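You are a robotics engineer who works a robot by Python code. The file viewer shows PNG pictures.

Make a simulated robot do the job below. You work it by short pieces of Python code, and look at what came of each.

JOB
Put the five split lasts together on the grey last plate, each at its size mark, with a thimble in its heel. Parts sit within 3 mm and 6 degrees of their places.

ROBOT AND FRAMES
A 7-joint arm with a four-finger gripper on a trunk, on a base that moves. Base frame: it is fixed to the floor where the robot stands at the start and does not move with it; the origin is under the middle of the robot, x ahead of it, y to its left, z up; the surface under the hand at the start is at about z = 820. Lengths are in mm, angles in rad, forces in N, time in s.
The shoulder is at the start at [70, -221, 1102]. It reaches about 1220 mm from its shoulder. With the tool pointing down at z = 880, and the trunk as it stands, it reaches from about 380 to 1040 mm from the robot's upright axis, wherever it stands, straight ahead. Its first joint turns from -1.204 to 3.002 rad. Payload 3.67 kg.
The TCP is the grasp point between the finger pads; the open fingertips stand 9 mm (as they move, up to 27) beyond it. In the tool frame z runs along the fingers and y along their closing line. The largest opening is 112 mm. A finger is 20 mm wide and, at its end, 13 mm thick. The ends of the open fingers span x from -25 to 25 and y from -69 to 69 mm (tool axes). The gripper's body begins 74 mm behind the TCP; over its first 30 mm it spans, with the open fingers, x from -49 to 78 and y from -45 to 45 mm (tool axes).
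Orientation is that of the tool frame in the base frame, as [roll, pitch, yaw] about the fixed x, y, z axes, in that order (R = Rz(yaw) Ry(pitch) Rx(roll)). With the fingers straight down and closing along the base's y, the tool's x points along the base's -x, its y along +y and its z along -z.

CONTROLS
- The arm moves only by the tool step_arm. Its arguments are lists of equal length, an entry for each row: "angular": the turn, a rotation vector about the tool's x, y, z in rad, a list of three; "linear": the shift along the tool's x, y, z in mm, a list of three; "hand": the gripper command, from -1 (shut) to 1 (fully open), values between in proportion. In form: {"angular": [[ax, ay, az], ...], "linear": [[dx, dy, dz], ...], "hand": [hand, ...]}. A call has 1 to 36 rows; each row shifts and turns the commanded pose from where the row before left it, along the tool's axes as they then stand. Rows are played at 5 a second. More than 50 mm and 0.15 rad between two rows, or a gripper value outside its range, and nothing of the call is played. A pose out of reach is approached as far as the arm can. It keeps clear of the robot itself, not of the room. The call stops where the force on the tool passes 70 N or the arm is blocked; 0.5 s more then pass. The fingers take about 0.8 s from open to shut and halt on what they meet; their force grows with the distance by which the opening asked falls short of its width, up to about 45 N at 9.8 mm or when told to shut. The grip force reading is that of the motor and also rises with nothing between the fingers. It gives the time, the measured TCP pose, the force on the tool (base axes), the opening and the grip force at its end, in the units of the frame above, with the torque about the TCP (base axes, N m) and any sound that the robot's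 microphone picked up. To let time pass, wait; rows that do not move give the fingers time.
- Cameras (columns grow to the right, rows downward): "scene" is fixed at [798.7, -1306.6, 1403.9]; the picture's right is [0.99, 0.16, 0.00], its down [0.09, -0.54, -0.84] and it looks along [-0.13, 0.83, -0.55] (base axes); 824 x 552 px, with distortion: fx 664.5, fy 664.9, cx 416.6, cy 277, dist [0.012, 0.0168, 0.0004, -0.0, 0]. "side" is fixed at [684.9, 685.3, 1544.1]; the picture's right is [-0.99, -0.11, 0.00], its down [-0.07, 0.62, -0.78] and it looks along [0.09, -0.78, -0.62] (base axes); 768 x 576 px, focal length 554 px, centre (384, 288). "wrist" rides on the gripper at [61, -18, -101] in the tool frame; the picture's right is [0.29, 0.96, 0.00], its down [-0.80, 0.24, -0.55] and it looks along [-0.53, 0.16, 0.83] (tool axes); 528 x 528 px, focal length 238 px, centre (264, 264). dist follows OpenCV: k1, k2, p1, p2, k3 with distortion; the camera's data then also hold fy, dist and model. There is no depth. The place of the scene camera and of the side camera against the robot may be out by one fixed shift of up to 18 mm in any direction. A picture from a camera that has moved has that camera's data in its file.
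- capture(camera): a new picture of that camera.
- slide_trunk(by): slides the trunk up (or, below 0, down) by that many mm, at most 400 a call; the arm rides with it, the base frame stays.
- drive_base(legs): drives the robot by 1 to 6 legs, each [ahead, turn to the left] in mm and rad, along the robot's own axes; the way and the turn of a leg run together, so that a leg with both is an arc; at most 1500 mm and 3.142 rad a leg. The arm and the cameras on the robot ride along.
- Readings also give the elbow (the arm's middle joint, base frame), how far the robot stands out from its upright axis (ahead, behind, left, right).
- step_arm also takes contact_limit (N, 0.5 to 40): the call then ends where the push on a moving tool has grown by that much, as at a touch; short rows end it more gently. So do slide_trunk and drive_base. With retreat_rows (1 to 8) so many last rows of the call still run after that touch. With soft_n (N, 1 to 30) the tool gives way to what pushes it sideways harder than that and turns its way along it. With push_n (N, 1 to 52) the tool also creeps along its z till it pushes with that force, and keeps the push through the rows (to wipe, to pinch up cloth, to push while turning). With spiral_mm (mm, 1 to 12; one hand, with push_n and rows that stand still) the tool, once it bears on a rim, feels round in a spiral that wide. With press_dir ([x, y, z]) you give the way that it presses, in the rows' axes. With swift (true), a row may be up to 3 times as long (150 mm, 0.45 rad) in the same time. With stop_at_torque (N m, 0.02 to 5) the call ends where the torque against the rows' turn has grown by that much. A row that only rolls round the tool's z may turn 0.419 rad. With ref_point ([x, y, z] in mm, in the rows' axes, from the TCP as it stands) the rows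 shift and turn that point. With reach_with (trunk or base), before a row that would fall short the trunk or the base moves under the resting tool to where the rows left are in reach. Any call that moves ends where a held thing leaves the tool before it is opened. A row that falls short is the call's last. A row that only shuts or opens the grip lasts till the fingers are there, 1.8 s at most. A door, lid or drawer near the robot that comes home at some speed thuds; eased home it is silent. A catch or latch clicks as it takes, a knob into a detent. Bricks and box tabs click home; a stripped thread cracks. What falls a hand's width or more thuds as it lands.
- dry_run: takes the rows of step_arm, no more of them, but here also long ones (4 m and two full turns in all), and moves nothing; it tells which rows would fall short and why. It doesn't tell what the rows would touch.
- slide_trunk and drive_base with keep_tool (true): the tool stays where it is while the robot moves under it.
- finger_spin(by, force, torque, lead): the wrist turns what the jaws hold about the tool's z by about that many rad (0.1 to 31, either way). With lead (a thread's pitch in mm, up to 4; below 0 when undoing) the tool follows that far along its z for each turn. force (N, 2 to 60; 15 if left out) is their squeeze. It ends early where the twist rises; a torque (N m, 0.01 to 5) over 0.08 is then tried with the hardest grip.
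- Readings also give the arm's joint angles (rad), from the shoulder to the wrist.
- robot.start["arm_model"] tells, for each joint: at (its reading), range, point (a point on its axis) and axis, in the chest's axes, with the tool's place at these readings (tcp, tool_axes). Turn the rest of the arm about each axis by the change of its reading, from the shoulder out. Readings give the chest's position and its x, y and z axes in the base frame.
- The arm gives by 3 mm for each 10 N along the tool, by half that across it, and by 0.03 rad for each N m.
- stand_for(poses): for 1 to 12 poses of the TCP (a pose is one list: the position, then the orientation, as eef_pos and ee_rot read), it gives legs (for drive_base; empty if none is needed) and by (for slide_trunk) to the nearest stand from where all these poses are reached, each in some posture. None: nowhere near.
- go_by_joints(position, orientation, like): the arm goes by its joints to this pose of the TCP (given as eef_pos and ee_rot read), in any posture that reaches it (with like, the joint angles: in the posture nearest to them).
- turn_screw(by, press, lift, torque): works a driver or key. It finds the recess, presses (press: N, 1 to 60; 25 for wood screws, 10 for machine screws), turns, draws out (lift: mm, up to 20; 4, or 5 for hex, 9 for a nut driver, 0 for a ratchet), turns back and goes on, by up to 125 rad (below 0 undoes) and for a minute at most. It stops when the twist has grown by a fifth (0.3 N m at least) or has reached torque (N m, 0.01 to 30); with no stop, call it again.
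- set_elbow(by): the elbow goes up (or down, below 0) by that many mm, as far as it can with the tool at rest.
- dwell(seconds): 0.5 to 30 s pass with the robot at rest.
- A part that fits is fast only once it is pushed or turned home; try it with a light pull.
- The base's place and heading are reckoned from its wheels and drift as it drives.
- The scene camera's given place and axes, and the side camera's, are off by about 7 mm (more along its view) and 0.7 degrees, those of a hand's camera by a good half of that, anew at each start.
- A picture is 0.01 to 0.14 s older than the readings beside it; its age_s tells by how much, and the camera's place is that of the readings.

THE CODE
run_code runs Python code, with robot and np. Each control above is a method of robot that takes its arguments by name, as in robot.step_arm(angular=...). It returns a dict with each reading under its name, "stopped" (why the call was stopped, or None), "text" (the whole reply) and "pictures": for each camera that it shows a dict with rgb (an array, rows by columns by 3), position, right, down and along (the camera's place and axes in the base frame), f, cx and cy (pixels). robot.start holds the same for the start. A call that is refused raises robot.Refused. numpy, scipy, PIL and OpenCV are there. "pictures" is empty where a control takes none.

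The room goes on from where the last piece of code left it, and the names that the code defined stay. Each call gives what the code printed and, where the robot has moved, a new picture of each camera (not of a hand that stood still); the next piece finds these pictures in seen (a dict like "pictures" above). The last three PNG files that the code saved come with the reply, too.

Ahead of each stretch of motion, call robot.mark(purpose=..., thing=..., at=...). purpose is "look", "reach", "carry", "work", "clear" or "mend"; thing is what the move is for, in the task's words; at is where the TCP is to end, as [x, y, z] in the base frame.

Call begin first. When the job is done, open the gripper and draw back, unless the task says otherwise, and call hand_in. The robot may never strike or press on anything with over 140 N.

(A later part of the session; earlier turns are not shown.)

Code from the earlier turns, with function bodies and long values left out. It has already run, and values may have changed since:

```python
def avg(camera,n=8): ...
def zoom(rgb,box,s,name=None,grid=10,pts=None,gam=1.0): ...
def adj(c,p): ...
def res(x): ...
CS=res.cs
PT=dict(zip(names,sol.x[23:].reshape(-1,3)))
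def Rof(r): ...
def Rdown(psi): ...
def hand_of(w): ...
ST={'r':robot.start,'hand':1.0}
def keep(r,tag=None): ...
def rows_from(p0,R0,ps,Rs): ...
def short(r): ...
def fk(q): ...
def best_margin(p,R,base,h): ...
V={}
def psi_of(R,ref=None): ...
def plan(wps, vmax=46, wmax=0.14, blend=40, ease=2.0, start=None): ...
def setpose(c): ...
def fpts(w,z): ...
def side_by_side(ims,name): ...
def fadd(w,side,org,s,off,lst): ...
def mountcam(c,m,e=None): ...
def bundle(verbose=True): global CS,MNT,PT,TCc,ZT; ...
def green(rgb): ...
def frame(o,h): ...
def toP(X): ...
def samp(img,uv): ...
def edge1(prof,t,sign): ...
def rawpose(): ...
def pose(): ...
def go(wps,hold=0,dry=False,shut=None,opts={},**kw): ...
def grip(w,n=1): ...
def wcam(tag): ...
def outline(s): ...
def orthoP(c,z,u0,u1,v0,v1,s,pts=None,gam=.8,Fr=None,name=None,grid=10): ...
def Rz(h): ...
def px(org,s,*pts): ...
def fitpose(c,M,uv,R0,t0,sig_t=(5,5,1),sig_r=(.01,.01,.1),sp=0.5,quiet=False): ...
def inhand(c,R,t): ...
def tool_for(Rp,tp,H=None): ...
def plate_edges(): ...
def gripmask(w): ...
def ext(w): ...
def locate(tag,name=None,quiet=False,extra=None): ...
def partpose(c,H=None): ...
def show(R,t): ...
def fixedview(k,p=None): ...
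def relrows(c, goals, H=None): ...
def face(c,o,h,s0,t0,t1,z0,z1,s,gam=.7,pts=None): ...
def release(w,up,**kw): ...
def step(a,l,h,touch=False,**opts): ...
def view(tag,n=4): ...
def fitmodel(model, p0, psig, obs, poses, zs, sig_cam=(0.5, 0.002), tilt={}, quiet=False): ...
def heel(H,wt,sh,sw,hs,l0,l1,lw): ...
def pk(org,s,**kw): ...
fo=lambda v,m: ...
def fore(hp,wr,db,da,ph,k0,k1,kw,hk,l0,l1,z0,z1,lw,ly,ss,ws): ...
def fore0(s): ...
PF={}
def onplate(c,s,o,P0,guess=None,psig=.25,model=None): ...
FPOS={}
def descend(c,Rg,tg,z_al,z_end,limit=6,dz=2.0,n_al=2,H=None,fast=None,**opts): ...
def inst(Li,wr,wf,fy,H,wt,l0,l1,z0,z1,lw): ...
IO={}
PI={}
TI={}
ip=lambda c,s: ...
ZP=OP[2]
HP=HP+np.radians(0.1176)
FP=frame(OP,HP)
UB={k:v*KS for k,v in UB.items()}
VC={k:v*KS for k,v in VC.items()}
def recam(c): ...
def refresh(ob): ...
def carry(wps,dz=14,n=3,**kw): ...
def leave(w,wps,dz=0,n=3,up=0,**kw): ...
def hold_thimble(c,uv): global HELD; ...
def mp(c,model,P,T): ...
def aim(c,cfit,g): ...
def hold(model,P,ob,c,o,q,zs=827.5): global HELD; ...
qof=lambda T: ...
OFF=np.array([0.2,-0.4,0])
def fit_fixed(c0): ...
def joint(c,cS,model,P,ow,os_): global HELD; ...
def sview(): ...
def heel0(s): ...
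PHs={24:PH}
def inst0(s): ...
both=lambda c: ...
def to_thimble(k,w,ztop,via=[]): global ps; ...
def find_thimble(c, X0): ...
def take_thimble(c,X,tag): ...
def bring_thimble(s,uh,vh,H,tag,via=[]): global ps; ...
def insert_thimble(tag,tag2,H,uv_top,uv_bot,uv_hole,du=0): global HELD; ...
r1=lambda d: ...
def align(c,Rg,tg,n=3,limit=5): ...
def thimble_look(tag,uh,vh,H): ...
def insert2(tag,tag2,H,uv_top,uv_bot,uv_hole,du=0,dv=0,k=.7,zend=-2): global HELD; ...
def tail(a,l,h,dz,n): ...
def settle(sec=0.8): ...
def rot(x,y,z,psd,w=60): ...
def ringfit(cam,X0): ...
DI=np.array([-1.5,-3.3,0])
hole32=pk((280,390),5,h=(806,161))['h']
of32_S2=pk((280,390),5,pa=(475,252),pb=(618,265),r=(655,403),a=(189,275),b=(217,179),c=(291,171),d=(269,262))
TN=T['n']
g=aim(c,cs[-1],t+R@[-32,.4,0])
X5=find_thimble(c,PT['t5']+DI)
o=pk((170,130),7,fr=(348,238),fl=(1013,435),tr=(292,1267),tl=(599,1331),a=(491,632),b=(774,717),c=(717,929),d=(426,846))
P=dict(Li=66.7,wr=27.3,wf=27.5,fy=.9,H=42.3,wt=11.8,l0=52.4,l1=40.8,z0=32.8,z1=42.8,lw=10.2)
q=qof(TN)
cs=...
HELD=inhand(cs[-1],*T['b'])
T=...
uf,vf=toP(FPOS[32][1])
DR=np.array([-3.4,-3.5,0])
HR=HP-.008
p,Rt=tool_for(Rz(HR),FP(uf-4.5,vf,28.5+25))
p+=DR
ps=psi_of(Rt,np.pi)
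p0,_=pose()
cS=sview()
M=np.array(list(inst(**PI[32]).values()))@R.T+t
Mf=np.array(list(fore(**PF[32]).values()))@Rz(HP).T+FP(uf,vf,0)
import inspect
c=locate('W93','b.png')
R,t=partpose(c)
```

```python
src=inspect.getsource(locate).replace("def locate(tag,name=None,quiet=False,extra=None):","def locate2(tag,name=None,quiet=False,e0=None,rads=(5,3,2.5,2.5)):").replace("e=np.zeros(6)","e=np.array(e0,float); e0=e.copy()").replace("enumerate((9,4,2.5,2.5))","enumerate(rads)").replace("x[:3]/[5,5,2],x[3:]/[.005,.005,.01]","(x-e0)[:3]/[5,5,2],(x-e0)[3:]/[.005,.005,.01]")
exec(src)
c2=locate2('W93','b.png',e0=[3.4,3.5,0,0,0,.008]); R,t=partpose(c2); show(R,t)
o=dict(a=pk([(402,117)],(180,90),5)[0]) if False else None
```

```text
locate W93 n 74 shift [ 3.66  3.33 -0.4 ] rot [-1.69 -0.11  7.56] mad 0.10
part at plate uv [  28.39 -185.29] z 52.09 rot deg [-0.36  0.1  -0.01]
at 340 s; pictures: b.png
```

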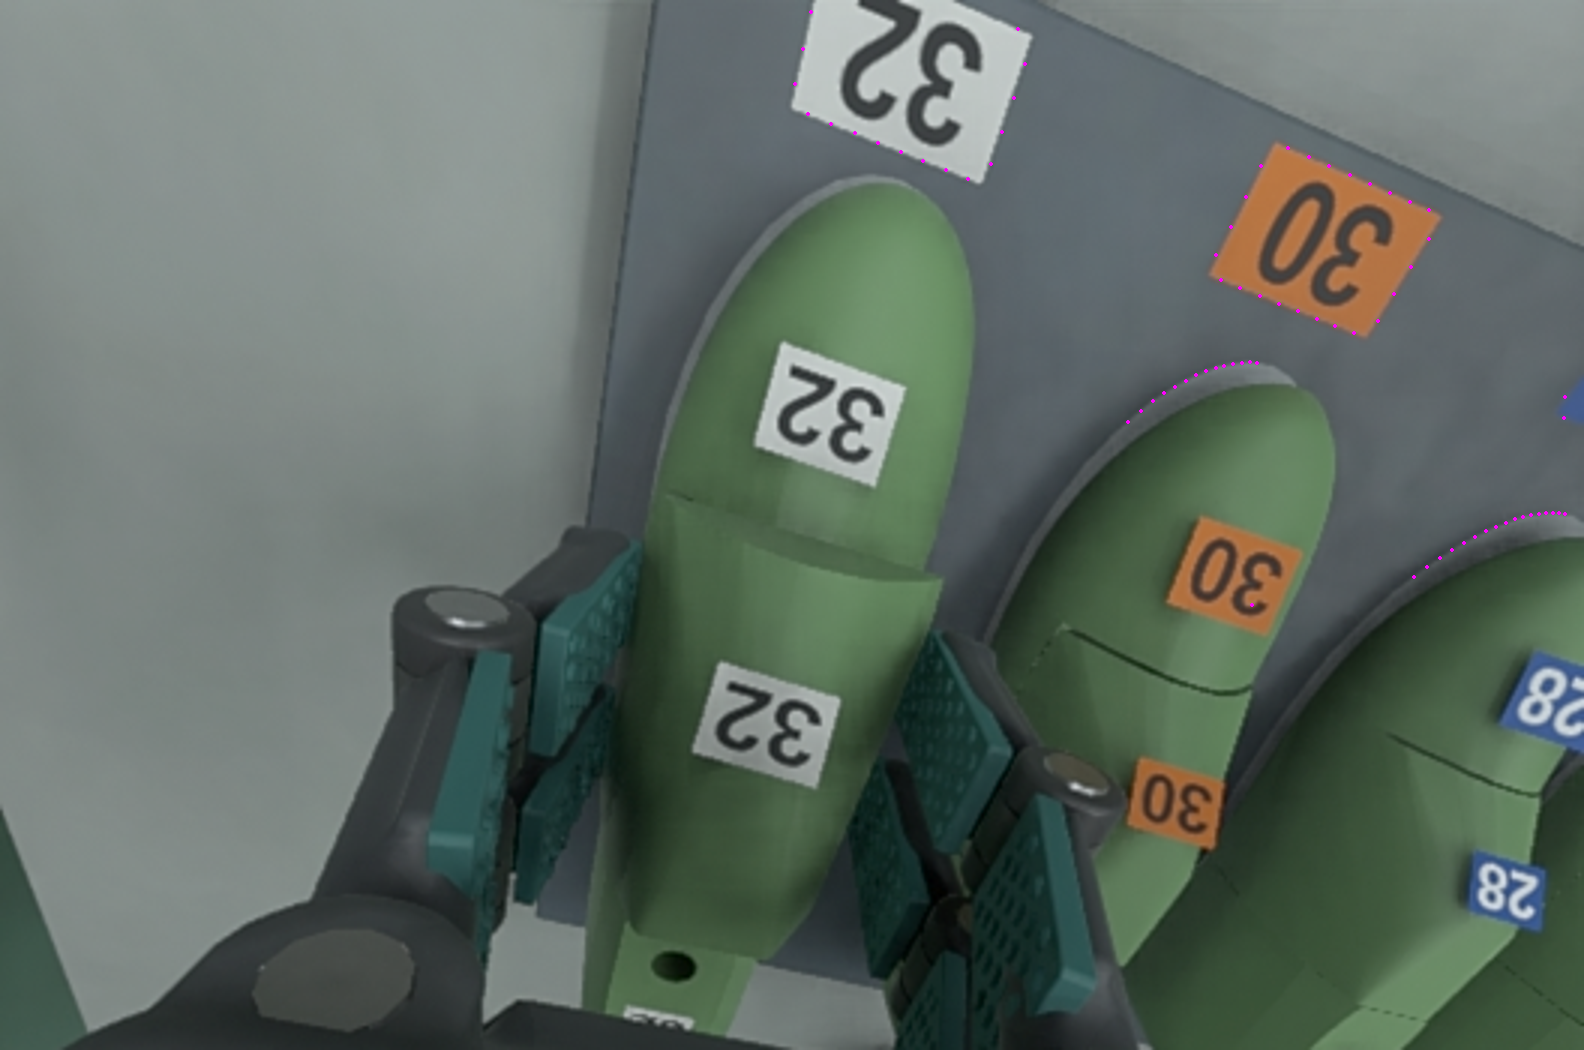

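```python
o=pk((180,90),5,a=(402,118),b=(611,195),c=(559,363),d=(356,292))
for ps_ in (.1,.25):
    Tf=onplate(c2,32,o,PF[32],psig=ps_)
print(FPOS[32], UB[32],VC[32], PHs[32])
Rf,tf=Tf
M=fore(**PF[32]); 
print({k:np.round(toP(c2.onz(o[k],ZP+M[k][2])),2) for k in 'abcd'})
print('heel hole',toP(c2.onz(np.array([180+223/5,90+1161/5]),ZP+71.2)), 'scene',toP(CS['S'].onz(hole32,ZP+71.2)))
Mi=inst(**PI[32]); print({k:np.round(toP(t+R@np.array(Mi[k])),2) for k in Mi})
print({s:FPOS[s] for s in FPOS})
```

```text
{'hp': 28.18, 'wr': 28.42, 'db': 11.03, 'da': 41.22, 'ph': 7.8, 'k0': 6.27, 'k1': 11.44, 'kw': 6.64, 'hk': 24.47, 'l0': 99.54, 'l1': 82.2, 'z0': 35.51, 'z1': 41.81, 'lw': 12.2, 'ly': 0.09, 'ss': 65.84, 'ws': 28.68}
p [ 732.51 -839.54  835.18] heading 2.05 tilt [ 0. -0.]
  view 0 shift [-0.  0. -0.] max res 0.2 {}
part at plate uv [  33.64 -187.45] z 0.01 rot deg [ 0.    0.   -1.16]
{'hp': 28.18, 'wr': 28.42, 'db': 11.03, 'da': 41.22, 'ph': 7.8, 'k0': 6.27, 'k1': 11.44, 'kw': 6.64, 'hk': 24.47, 'l0': 99.53, 'l1': 82.21, 'z0': 35.53, 'z1': 41.8, 'lw': 12.24, 'ly': 0.09, 'ss': 65.84, 'ws': 28.68}
p [ 732.51 -839.52  835.17] heading 2.06 tilt [ 0. -0.]
  view 0 shift [-0.  0. -0.] max res 0.2 {}
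part at plate uv [  33.64 -187.43] z 0.00 rot deg [ 0.    0.   -1.16]
(array([[ 1.  , -0.04, -0.  ],
       [ 0.04,  1.  , -0.  ],
       [ 0.  ,  0.  ,  1.  ]]), array([ 731.94, -838.01,  835.16])) 21.11162 -186.279 {'H': np.float64(71.17901470680474), 'wt': np.float64(11.527727513080297), 'sh': np.float64(24.99557364297367), 'sw': np.float64(3.633898170525573), 'hs': np.float64(26.610177561430756), 'l0': np.float64(43.13902720833279), 'l1': np.float64(56.218990274153455), 'lw': np.float64(8.709568784104814)}
{'a': array([ -66.06, -197.59]), 'b': array([ -65.67, -173.  ]), 'c': array([ -48.28, -173.48]), 'd': array([ -48.83, -197.93])}
heel hole [  60.41 -187.18] scene [  60.09 -186.61]
{'rr': array([  28.39, -212.59]), 'rl': array([  28.4 , -157.99]), 'fr': array([ -38.34, -212.05]), 'fl': array([ -38.33, -156.88]), 'tr': array([  28.46, -197.21]), 'tl': array([  28.47, -172.83]), 'a': array([ -24.18, -195.24]), 'b': array([ -24.18, -174.88]), 'c': array([ -11.8 , -174.83]), 'd': array([ -11.8 , -195.19])}
{24: (array([[ 1.  , -0.06,  0.  ],
       [ 0.06,  1.  , -0.  ],
       [-0.  ,  0.  ,  1.  ]]), array([ 705.71, -464.92,  836.13])), 26: (array([[ 1.  , -0.06, -0.  ],
       [ 0.06,  1.  , -0.  ],
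       [ 0.  ,  0.  ,  1.  ]]), array([ 713.24, -560.18,  835.2 ])), 28: (array([[ 1.  , -0.06,  0.  ],
       [ 0.06,  1.  ,  0.  ],
       [ 0.  ,  0.  ,  1.  ]]), array([ 719.53, -651.85,  835.17])), 30: (array([[ 1.  , -0.05,  0.  ],
       [ 0.05,  1.  , -0.01],
       [ 0.  ,  0.01,  1.  ]]), array([ 725.5 , -745.78,  835.87])), 32: (array([[ 1.  , -0.04, -0.  ],
       [ 0.04,  1.  , -0.  ],
       [ 0.  ,  0.  ,  1.  ]]), array([ 731.94, -838.01,  835.16]))}
at 340 s; pictures: none, as the robot has not moved
```

```python
for s in (24,26,28,30,32):
    print(s,{k:round(float(v),2) for k,v in PI[s].items()}, 'ss',round(float(PF[s].get('ss',0)),2),'db',round(float(PF[s]['db']),2),'da',round(float(PF[s]['da']),2))
cS=sview(); q=cS.proj(t).astype(int)
Xi=np.array([t+R@np.array(Mi[k]) for k in Mi])
zoom(cS.rgb,(q[0]-75,q[1]-55,q[0]+45,q[1]+45),10,'a.png',gam=.7,pts=cS.proj(Xi))
```

```text
24 {'Li': 50.74, 'wr': 21.73, 'wf': 21.14, 'fy': 0.88, 'H': 32.21, 'wt': 9.68, 'l0': 41.18, 'l1': 30.23, 'z0': 24.71, 'z1': 34.62, 'lw': 9.85} ss 50.5 db 11.73 da 25.29
26 {'Li': 55.11, 'wr': 23.04, 'wf': 22.62, 'fy': 0.71, 'H': 34.24, 'wt': 10.35, 'l0': 44.11, 'l1': 31.99, 'z0': 25.97, 'z1': 34.77, 'lw': 10.15} ss 55.58 db 11.02 da 28.97
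28 {'Li': 58.83, 'wr': 24.35, 'wf': 24.31, 'fy': 0.75, 'H': 37.27, 'wt': 10.93, 'l0': 46.32, 'l1': 34.52, 'z0': 27.55, 'z1': 37.66, 'lw': 10.18} ss 58.17 db 11.46 da 33.35
30 {'Li': 62.61, 'wr': 26.52, 'wf': 25.85, 'fy': 0.85, 'H': 39.13, 'wt': 11.38, 'l0': 49.38, 'l1': 37.77, 'z0': 30.48, 'z1': 40.18, 'lw': 10.22} ss 62.0 db 11.24 da 37.22
32 {'Li': 66.73, 'wr': 27.3, 'wf': 27.58, 'fy': 0.81, 'H': 42.26, 'wt': 12.19, 'l0': 52.63, 'l1': 40.27, 'z0': 34.2, 'z1': 42.27, 'lw': 10.18} ss 65.84 db 11.03 da 41.22
at 340 s; pictures: a.png
```

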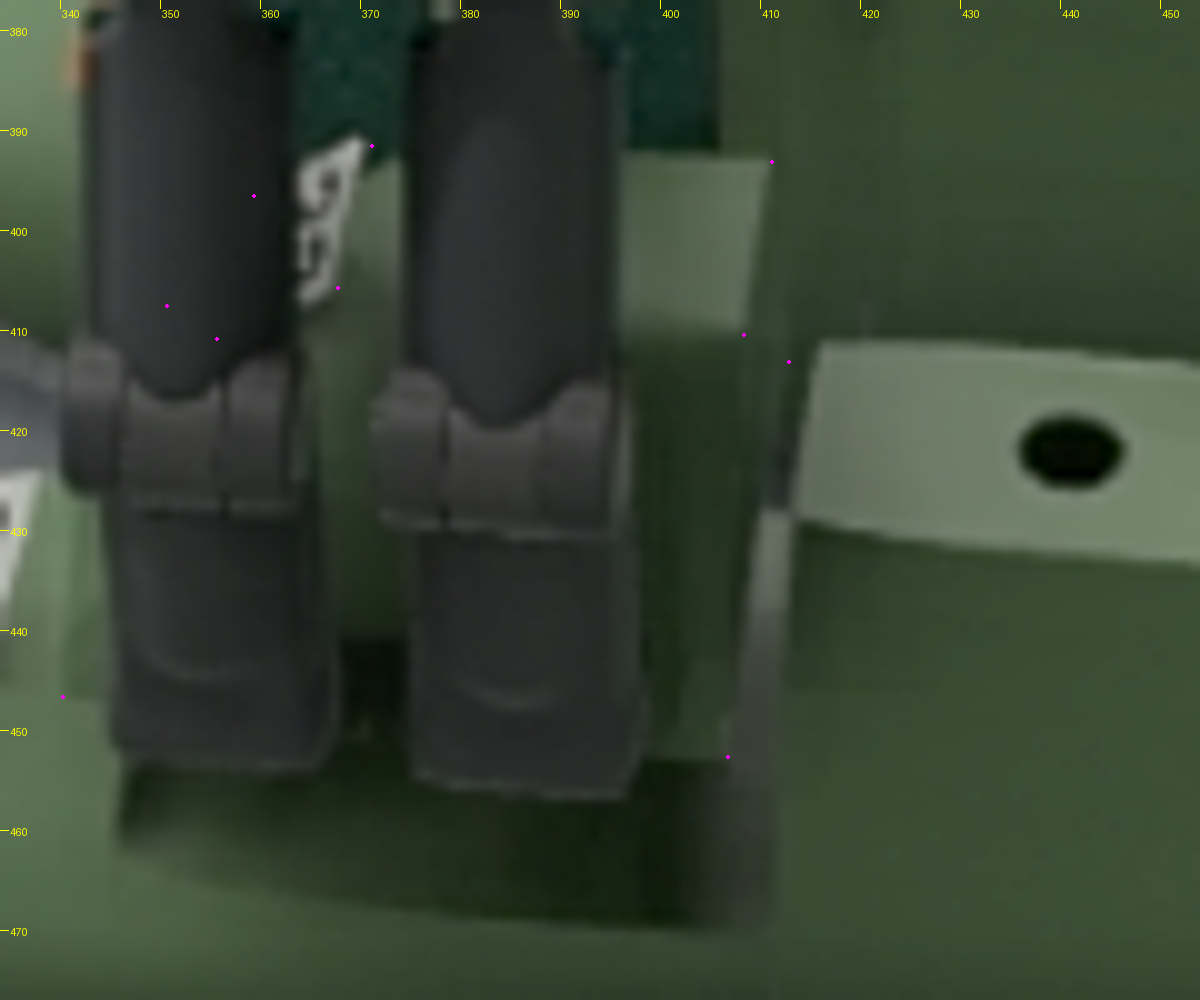

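```python
org=np.array([q[0]-75,q[1]-55])
for nm,p,z in (('heel far',(821,340),71.2),('heel near',(794,518),71.2),('inst far',(771,158),94.4),('inst near',(742,326),94.4),('inst rr',(724,759),52.1)):
    print(nm,toP(cS.onz(org+np.array(p)/10,ZP+z)))
```

```text
heel far [  33.5 -173.8]
heel near [  33.43 -198.4 ]
inst far [  28.29 -172.39]
inst near [  28.11 -196.02]
inst rr [  28.03 -212.78]
at 340 s; pictures: none, as the robot has not moved
```

```python
tg=FP(33.65,-186.75,28.4); Rg=Rz(HP+np.radians(-.8))
tp_,_=tool_for(Rg,tg); robot.mark(purpose='carry',thing='instep 32',at=list(tp_+DR))
r=descend(c2,Rg,tg,20.5,-3,n_al=4,fast=(14,9,3))
c=view('W94'); cS=sview()
side_by_side([zoom(c.rgb,(180,90,380,330),4,gam=.7),zoom(cS.rgb,(q[0]-95,q[1]-45,q[0]+45,q[1]+55),8,gam=.7)],'a.png')
```

```text
correction [ 5.33 -1.16 -3.19] [ 0.37 -0.08 -0.79]
16 rows; meas-cmd [-1.81  0.    3.4 ] [ 2.4   2.23 -4.73] cmd [ 693.82 -843.84  895.21] psi 181.67
t 343.4 pos [694.4, -843.5, 895.4] psi -178.42 z [-0.  8.] F [0.0, 2.6, 0.7] M [0.09, 0.04, 0.0] w 55.7 gf 21.9 stop stopped in row 16: the force on the tool changed by as much as was asked; the commanded pose now lies on the row's line, as far along as the tool got
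    joint angles: [2.471, 0.998, 0.103, 1.321, -0.915, -1.131, -0.356] | joints allow a turn about the tool's z of: [4.363, -2.793] | stopped in row 16: the force on the tool changed by as much as was asked; the commanded pose now lies on the row's line, as far along as the tool got
height over seat by readings 0.9
at 343 s; pictures: scene, wrist, side, a.png
```

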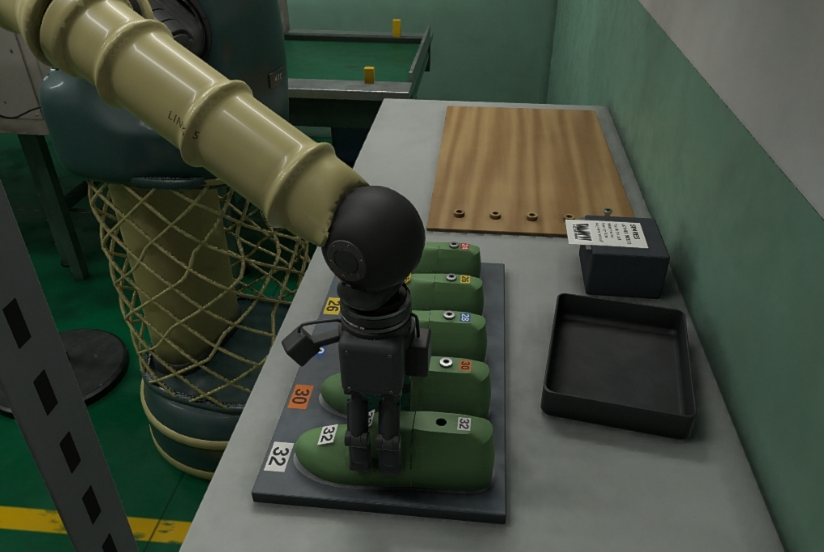

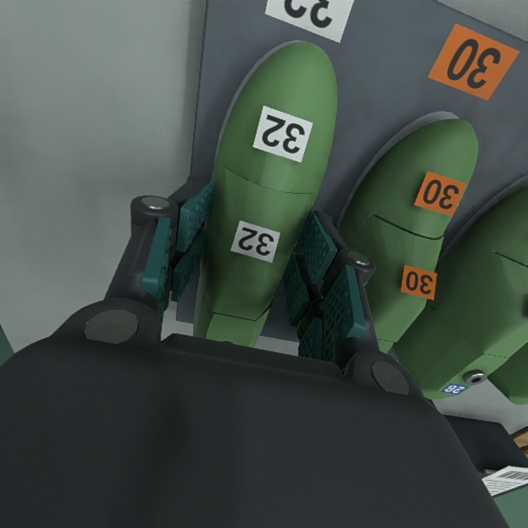

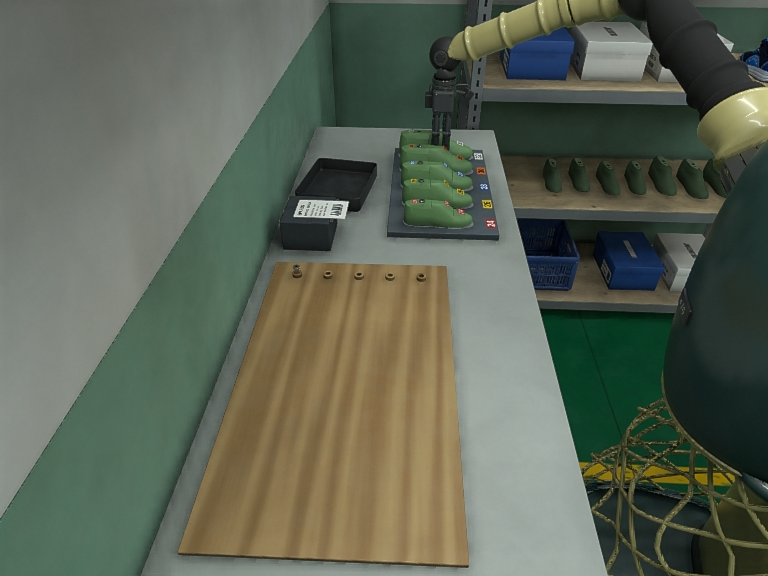

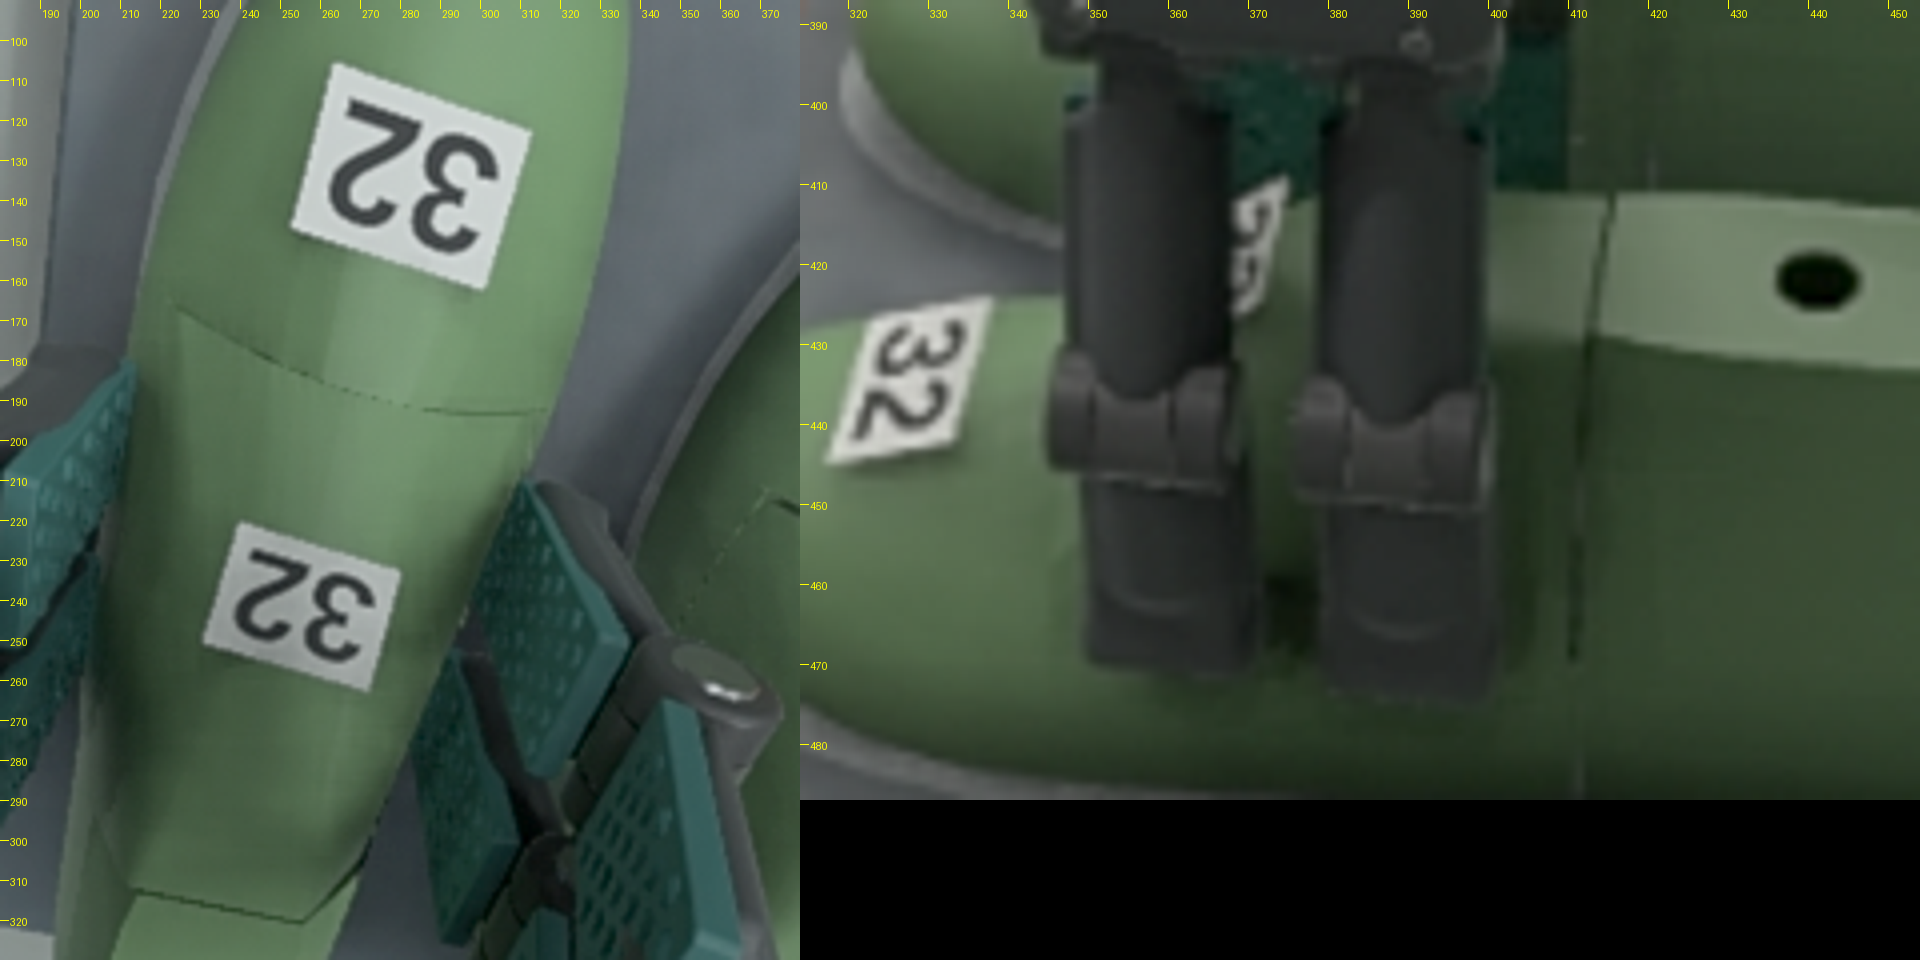

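```python
print(PT['t5'],X5); PT['t5_old']=PT['t5'].copy(); PT['t5']=np.array(X5,float)
r=to_thimble('t5',67,972)
c=view('W95'); X=find_thimble(c,np.array(X5)); print(X,X-X5, c.proj(X))
qq=c.proj(X).astype(int)
zoom(c.rgb,(qq[0]-45,qq[1]-40,qq[0]+45,qq[1]+50),10,'a.png',gam=.7,pts=c.proj(np.array([X,X5])))
```

```text
[ 974.9  -233.86  851.33] [ 974.4  -237.36  851.33]
25 rows; meas-cmd [-0.47  0.    1.36] [ 1.15 -1.29  0.98] cmd [ 989.19 -236.52  886.55] psi 183.24
t 349.4 pos [989.2, -236.2, 886.6] psi -176.70 z [1. 2.] F [0.0, -0.3, 0.4] M [0.0, -0.02, 0.01] w 27.3 gf 0.0 stop None
    mean force: [-0.13, -0.13, 0.26] | joint angles: [2.117, 0.185, 0.508, 1.297, -0.632, -1.002, 0.295] | joints allow a turn about the tool's z of: [3.316, -3.491]
[ 976.   -240.16  851.33] [ 1.6 -2.8  0. ] [265.56 206.54]
at 349 s; pictures: scene, wrist, side, a.png
```

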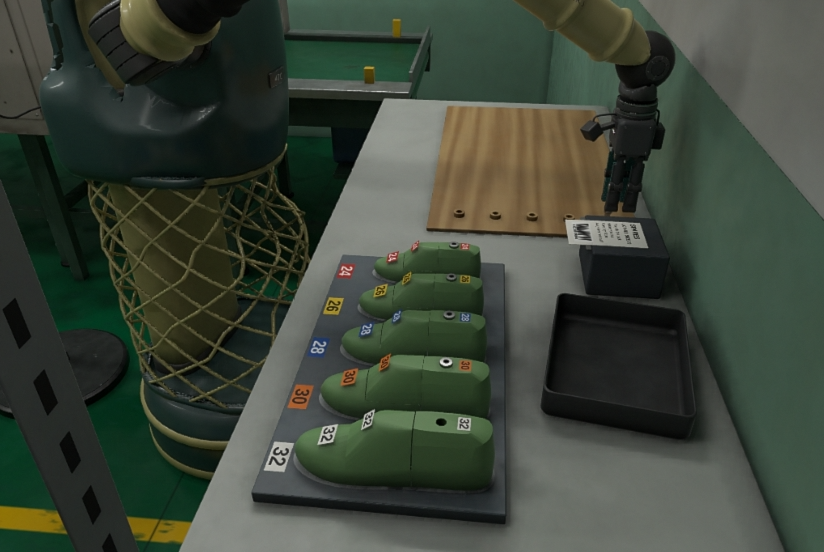

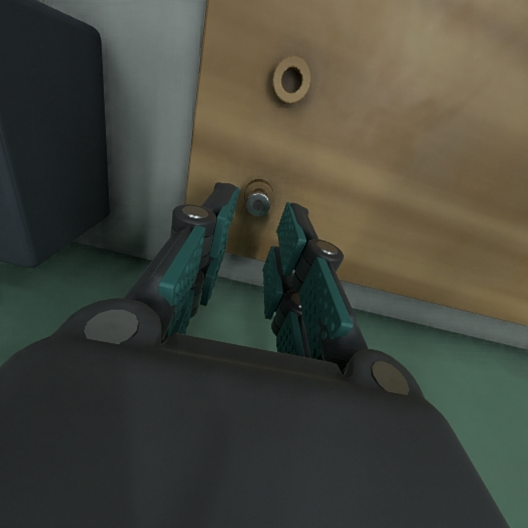

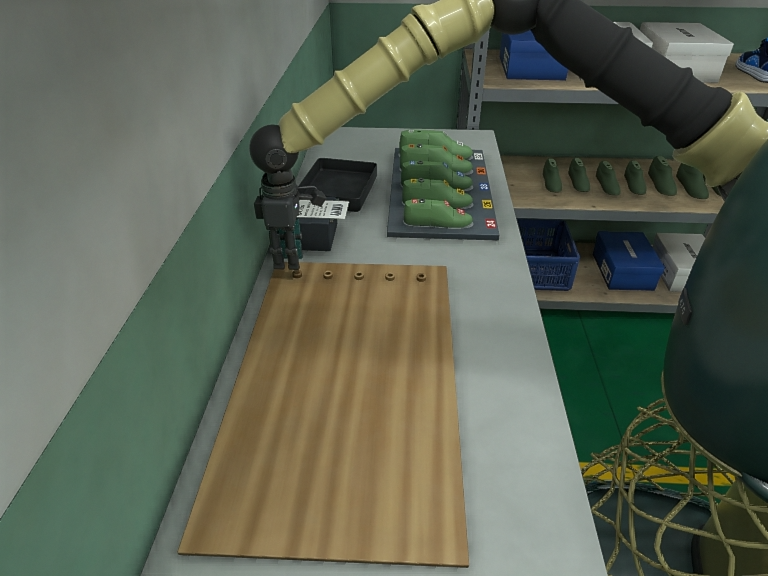

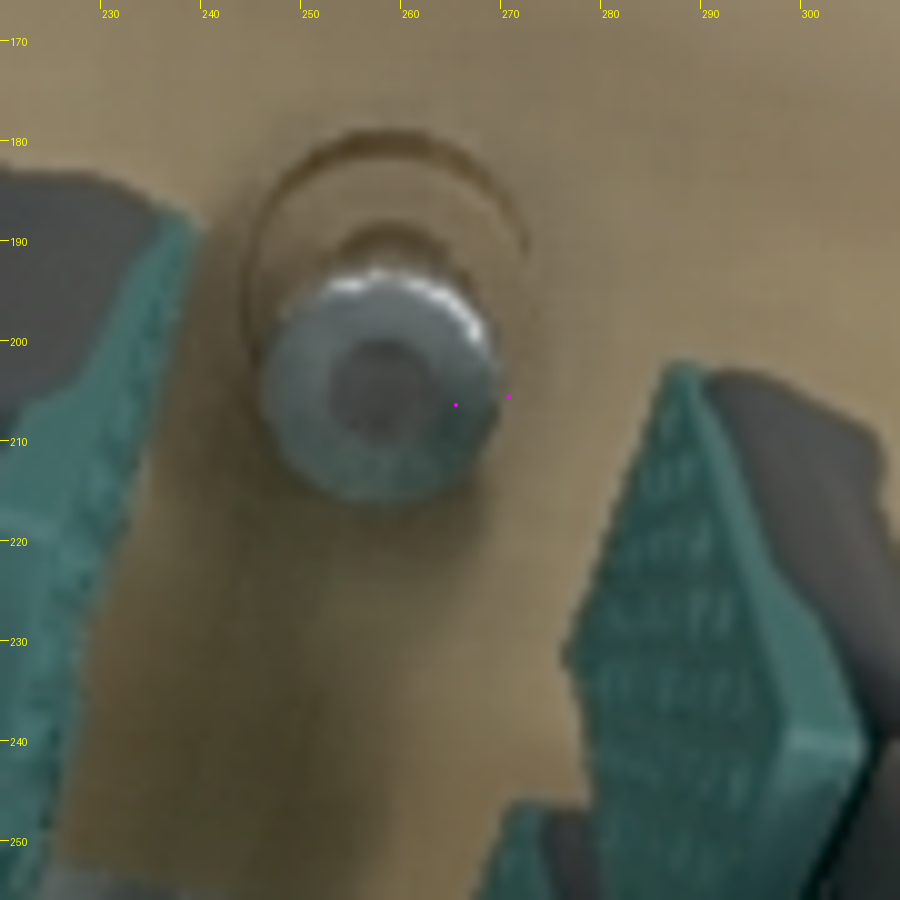

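```python
org=np.array([qq[0]-45,qq[1]-40]); uv=org+np.array([381,392])/10
X=c.onz(uv,851.3); print('top',X,'in tool',c.tR.T@(X-c.tp))
for p in ((261,388),(500,392),(381,272),(381,504)): print(np.linalg.norm(c.onz(org+np.array(p)/10,851.3)-X).round(2),end=' ')
print()
print({k:PT[k] for k in PT})
print('ring4',[c.onz(np.array([291.5,79.]),z) for z in (832,835,838)])
print(ST['r'].get('chest position'), [k for k in ST['r']])
for k in ST['r']:
    if 'chest' in k: print(k,ST['r'][k])
```

```text
top [ 976.75 -244.63  851.3 ] in tool [12.35 -7.14 36.8 ]
7.16 7.11 7.19 7.09 
{'c24t': array([ 547.02, -428.05,  835.05]), 'c24h': array([ 804.16, -412.23,  835.  ]), 'p24a': array([ 678.56, -467.89,  835.17]), 'p24b': array([ 694.45, -467.32,  835.17]), 'p26a': array([ 679.83, -561.54,  835.15]), 'p26b': array([ 700.9 , -560.34,  835.18]), 'p28a': array([ 681.18, -654.77,  835.13]), 'p28b': array([ 707.4 , -653.07,  835.13]), 'l26a': array([ 557.19, -547.68,  835.11]), 'l26b': array([ 579.72, -546.28,  835.14]), 'l26c': array([ 582.09, -587.25,  835.16]), 'l26d': array([ 559.98, -588.61,  835.13]), 'l24a': array([ 552.35, -455.43,  835.1 ]), 'l24b': array([ 574.2 , -453.85,  835.15]), 'l24c': array([ 576.59, -494.27,  835.14]), 'l24d': array([ 554.86, -495.95,  835.13]), 'c32t': array([ 572.82, -895.51,  835.08]), 'c32h': array([ 829.91, -880.73,  835.09]), 'p30a': array([ 682.55, -748.11,  835.13]), 'p30b': array([ 713.49, -746.09,  835.13]), 'p32a': array([ 683.83, -840.99,  835.14]), 'p32b': array([ 719.86, -838.86,  835.12]), 'l30a': array([ 566.94, -733.53,  835.09]), 'l30b': array([ 589.84, -731.77,  835.11]), 'l30c': array([ 592.25, -772.9 ,  835.14]), 'l30d': array([ 569.96, -774.37,  835.12]), 'l32a': array([ 572.49, -826.31,  835.09]), 'l32b': array([ 595.09, -825.16,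  835.11]), 'l32c': array([ 597.51, -865.84,  835.14]), 'l32d': array([ 575.06, -866.91,  835.12]), 't1': array([ 716.01, -250.28,  851.17]), 't2': array([ 780.86, -246.24,  850.92]), 't3': array([ 845.54, -242.06,  851.12]), 't4': array([ 910.31, -237.89,  851.05]), 't5': array([ 974.4 , -237.36,  851.33]), 'b_a': array([ 664.79, -302.75,  825.92]), 'f30a': array([ 766.68, -153.24,  861.09]), 'f30b': array([ 792.47, -153.09,  861.42]), 'f28a': array([965.54, -71.7 , 859.73]), 'f28b': array([986.83, -67.36, 859.36]), 'f30l': array([ 802.85, -126.04,  854.05]), 'f30r': array([ 804.76, -178.37,  854.29]), 'f28r': array([1003.11,  -89.2 ,  852.86]), 'b_d': array([623.17, 332.9 , 825.93]), 'b_c': array([989.92, 357.71, 825.94]), 'h28': array([725.5 , 298.93, 890.34]), 'h32': array([724.39, 189.48, 898.94]), 'h24': array([884.27, 233.12, 882.82]), 'h30': array([909.8 ,  35.81, 894.92]), 'h26': array([823.25, -24.13, 886.45]), 'f32a': array([727.7 ,  35.93, 863.26]), 'f32b': array([729.06,   5.95, 862.89]), 'f26b': array([842.14, 160.18, 858.35]), 'f26a': array([860.03, 161.75, 858.43]), 'f24b': array([933.4 , 312.04, 856.26]), 'b_b': array([1031.81, -278.6 ,  825.92]), 'f24a': array([919.67, 308.84, 857.09]), 'f26l': array([832.73, 136.73, 851.53]), 'f26r': array([829.43, 182.89, 851.25]), 'i28tr': array([813.44, 120.45, 865.22]), 'i28tl': array([835.35, 119.96, 865.14]), 'f24r': array([949.77, 293.5 , 848.83]), 'f24l': array([939.24, 335.73, 849.55]), 'f24sr': array([900.04, 282.56, 846.04]), 's24a': array([871.24, 285.6 , 854.23]), 's24b': array([866.06, 308.8 , 855.45]), 's24c': array([882.17, 312.46, 862.2 ]), 's24d': array([887.95, 289.06, 860.1 ]), 'k24a': array([895.7 , 225.69, 883.03]), 'k24b': array([894.19, 242.34, 882.94]), 'k24c': array([906.28, 243.64, 883.32]),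 'k24d': array([907.94, 226.85, 883.05]), 'k24r': array([864.93, 221.14, 880.89]), 'k24l': array([862.78, 239.71, 881.87]), 'f32l': array([758.47,  -3.97, 856.43]), 'f32r': array([701.95,  -6.81, 855.39]), 'i26a': array([ 837.04, -166.5 ,  826.34]), 'i26b': array([ 878.31, -147.03,  830.52]), 'i26c': array([ 849.11, -163.21,  859.77]), 'i26d': array([ 867.68, -153.72,  862.22]), 't5_old': array([ 974.9 , -233.86,  851.33])}
ring4 [array([ 913.28, -248.69,  832.  ]), array([ 913.57, -248.87,  835.  ]), array([ 913.87, -249.06,  838.  ])]
[112.3, 15.8, 1102.0] ['stopped', 'text', 't', 'eef_pos', 'ee_rot', 'wrist_force', 'mean force', 'moment', 'grip_width', 'gripper_force', 'joint angles', 'elbow', "joints allow a turn about the tool's z of", 'trunk travel left (down, up)', 'robot x, y, heading', 'stands out', 'chest position', 'chest axes', 'pictures', 'pm', 'Rm']
chest position [112.3, 15.8, 1102.0]
chest axes [[0.988, -0.1542, -0.0002], [0.1542, 0.988, 0.0002], [0.0002, -0.0003, 1.0]]
at 349 s; pictures: none, as the robot has not moved
```

```python
ps=ST['psi']; g=X-Rdown(ps)@[15,0,0]; print(g, np.degrees(ps))
robot.mark(purpose='reach',thing='thimble',at=[g[0],g[1],873.8])
Q=go([(g[0],g[1],882,ps,27,3),(g[0],g[1],873.8,ps,26)],vmax=5,dry=True); print(np.round(Q,1))
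```

```text
[ 991.73 -243.78  851.3 ] 183.24003146204808
6 rows every row is in reach
[[ 989.5 -237.4  886.     3.2   27. ]
 [ 990.4 -239.9  884.4    3.2   27. ]
 [ 991.4 -243.   881.9    3.2   26.9]
 [ 991.7 -243.8  878.     3.2   26.5]
 [ 991.7 -243.8  874.8    3.2   26.1]
 [ 991.7 -243.8  873.8    3.2   26. ]]
at 349 s; pictures: scene, wrist, side
```

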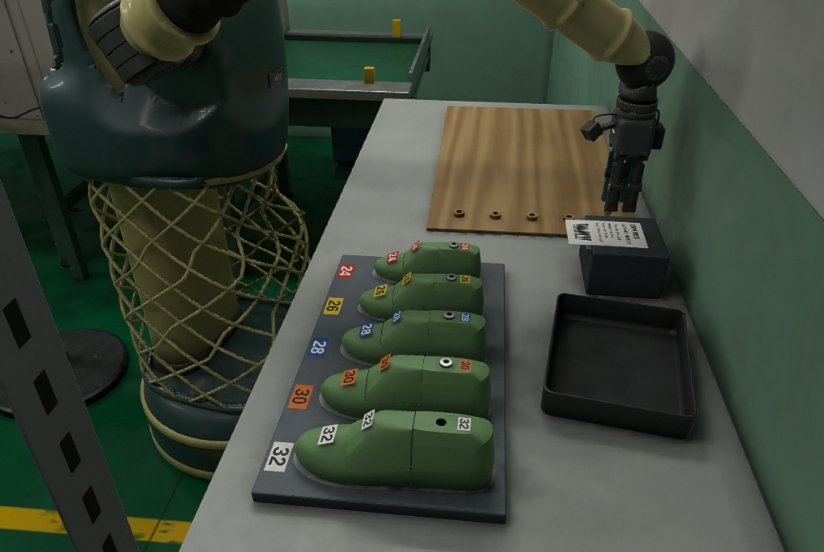

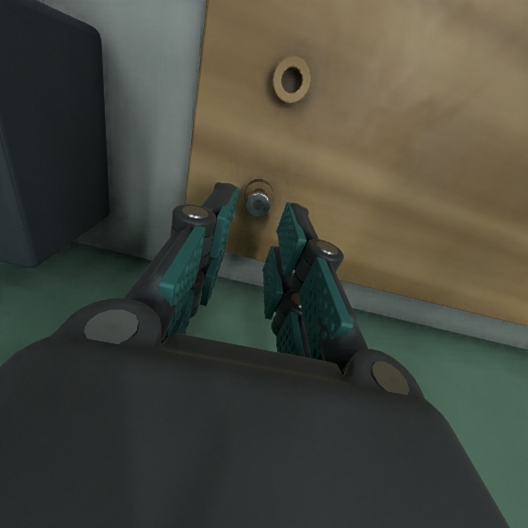

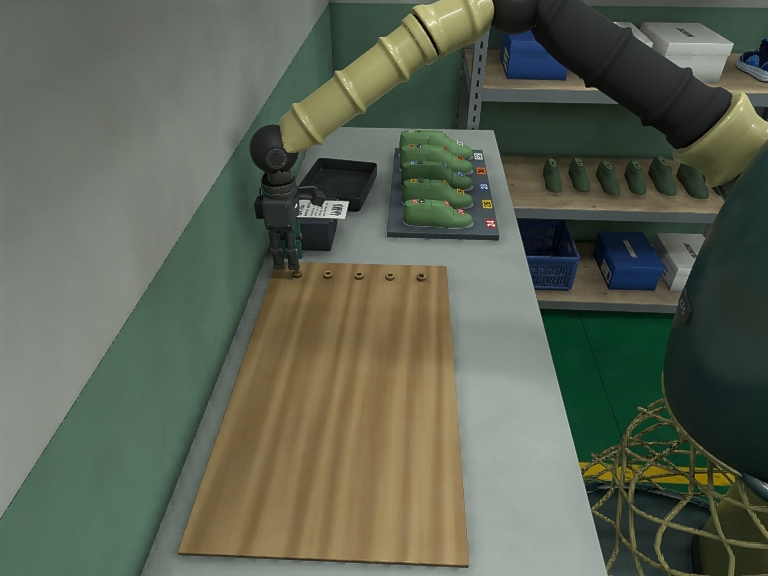

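```python
r=go([(g[0],g[1],882,ps,27,3),(g[0],g[1],873.8,ps,27)],vmax=5,hold=1,shut=9)
c=view('W96'); zoom(c.rgb,(220,170,300,250),10,'a.png',gam=.7)
```

```text
8 rows; meas-cmd [-0.59  3.72  4.87] [ 1.63  0.57 -0.34] cmd [ 991.73 -243.78  873.8 ] psi 183.24
t 351.3 pos [991.5, -239.5, 878.4] psi -176.70 z [-1.  2.] F [-0.8, 6.1, 8.0] M [0.2, 0.19, -0.07] w 9.3 gf 2.1 stop None
    mean force: [-0.28, 3.36, 7.88] | joint angles: [2.1, 0.185, 0.503, 1.281, -0.63, -1.0, 0.286] | joints allow a turn about the tool's z of: [3.316, -3.491]
at 351 s; pictures: scene, wrist, side, a.png
```

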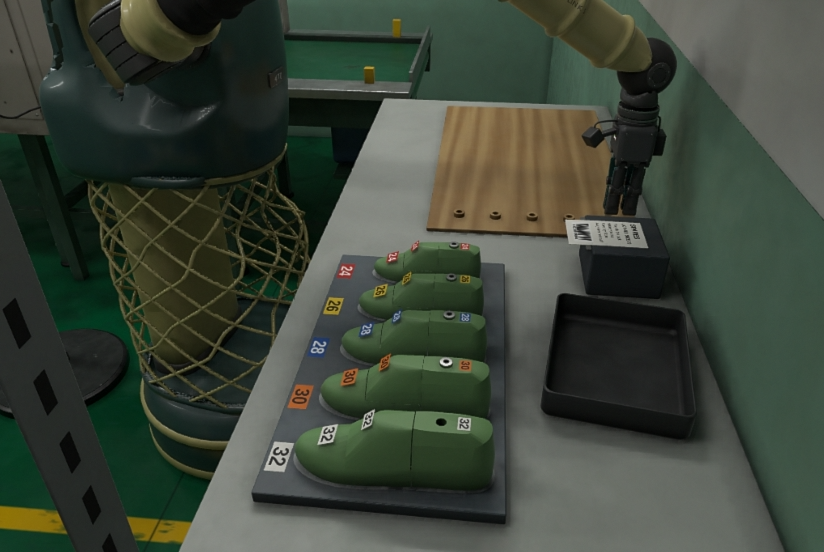

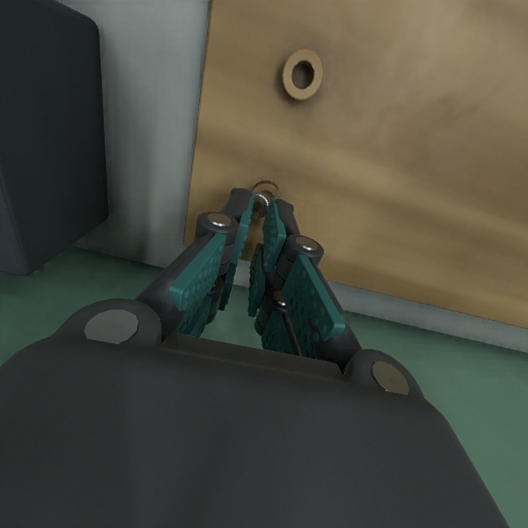

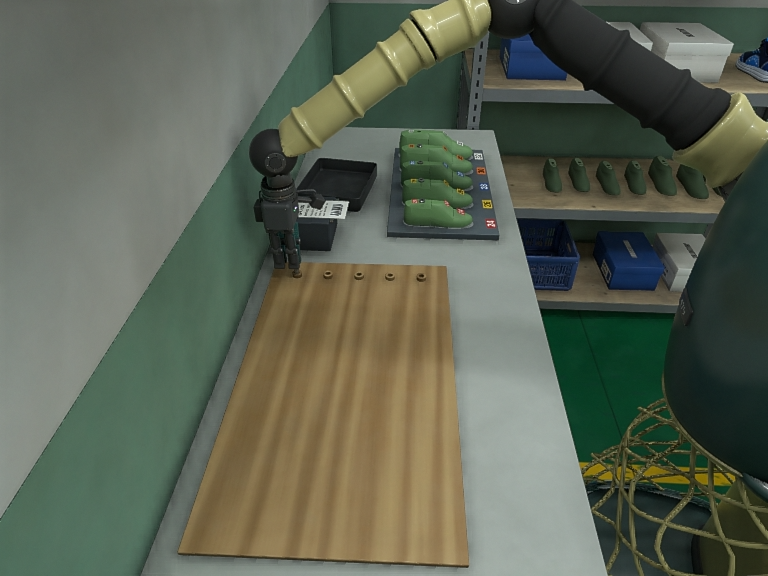

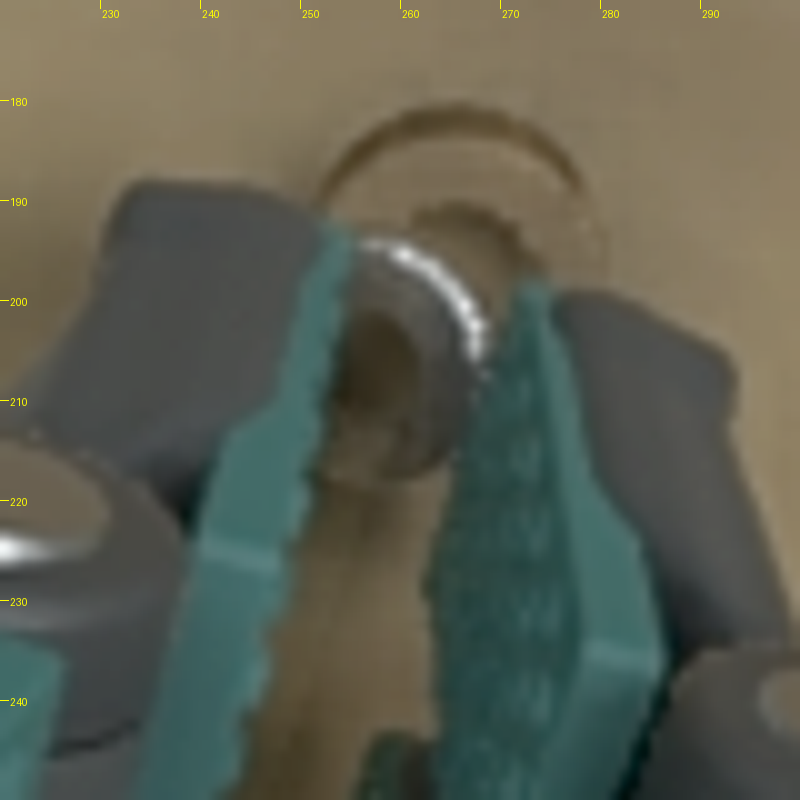

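```python
print(OFF)
D=[v for v in globals().values() if isinstance(v,dict) and 'W96' in v][0]
for k in D:
    if k.startswith('W'):
        try:
            cc=wcam(k)
            if cc.w<30: print(k,np.round(cc.tp,1),round(cc.w,1))
        except Exception as e: pass
```

```text
[ 0.2 -0.4  0. ]
W20 [ 728.7 -250.   889.6] 28.0
W21 [ 731.7 -249.3  873.1] 15.3
W22 [ 745.7 -464.8  941.2] 15.3
W23 [ 745.  -464.1  917.4] 15.3
W36 [ 799.2 -246.4  884.8] 26.8
W37 [ 795.1 -244.5  873.3] 15.4
W38 [ 751.6 -554.1  946.3] 15.4
W39 [ 752.3 -556.9  921.9] 15.4
W52 [ 860.4 -239.2  885. ] 27.5
W53 [ 859.3 -241.   874.1] 15.2
W54 [ 760.9 -650.6  950.5] 15.2
W55 [ 759.3 -648.7  944.3] 15.2
W56 [ 759.8 -649.   925.3] 15.2
W74 [ 929.  -237.6  882.8] 27.8
W75 [ 927.6 -239.   871.6] 15.3
W76 [ 768.  -745.6  949.9] 15.3
W77 [ 767.1 -743.   952.8] 15.3
W78 [ 768.7 -743.9  930.3] 15.3
W95 [ 988.9 -236.5  887.4] 27.3
W96 [ 991.1 -240.1  878.7] 9.3
at 351 s; pictures: none, as the robot has not moved
```

```python
ims=[zoom(V[k].rgb,(230,170,295,245),6,gam=.7) for k in ('W36','W52','W74','W95')]
side_by_side(ims,'a.png')
ims=[zoom(V[k].rgb,(230,170,295,245),6,gam=.7) for k in ('W37','W53','W75','W96')]
side_by_side(ims,'b.png')
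sd=avg('side')['rgb']; sc=avg('scene')['rgb']
side_by_side([zoom(sd,(260,225,340,290),10,gam=.7),zoom(sc,(580,170,660,235),10,gam=.7)],'c.png')
```

```text
at 351 s; pictures: a.png, b.png, c.png
```

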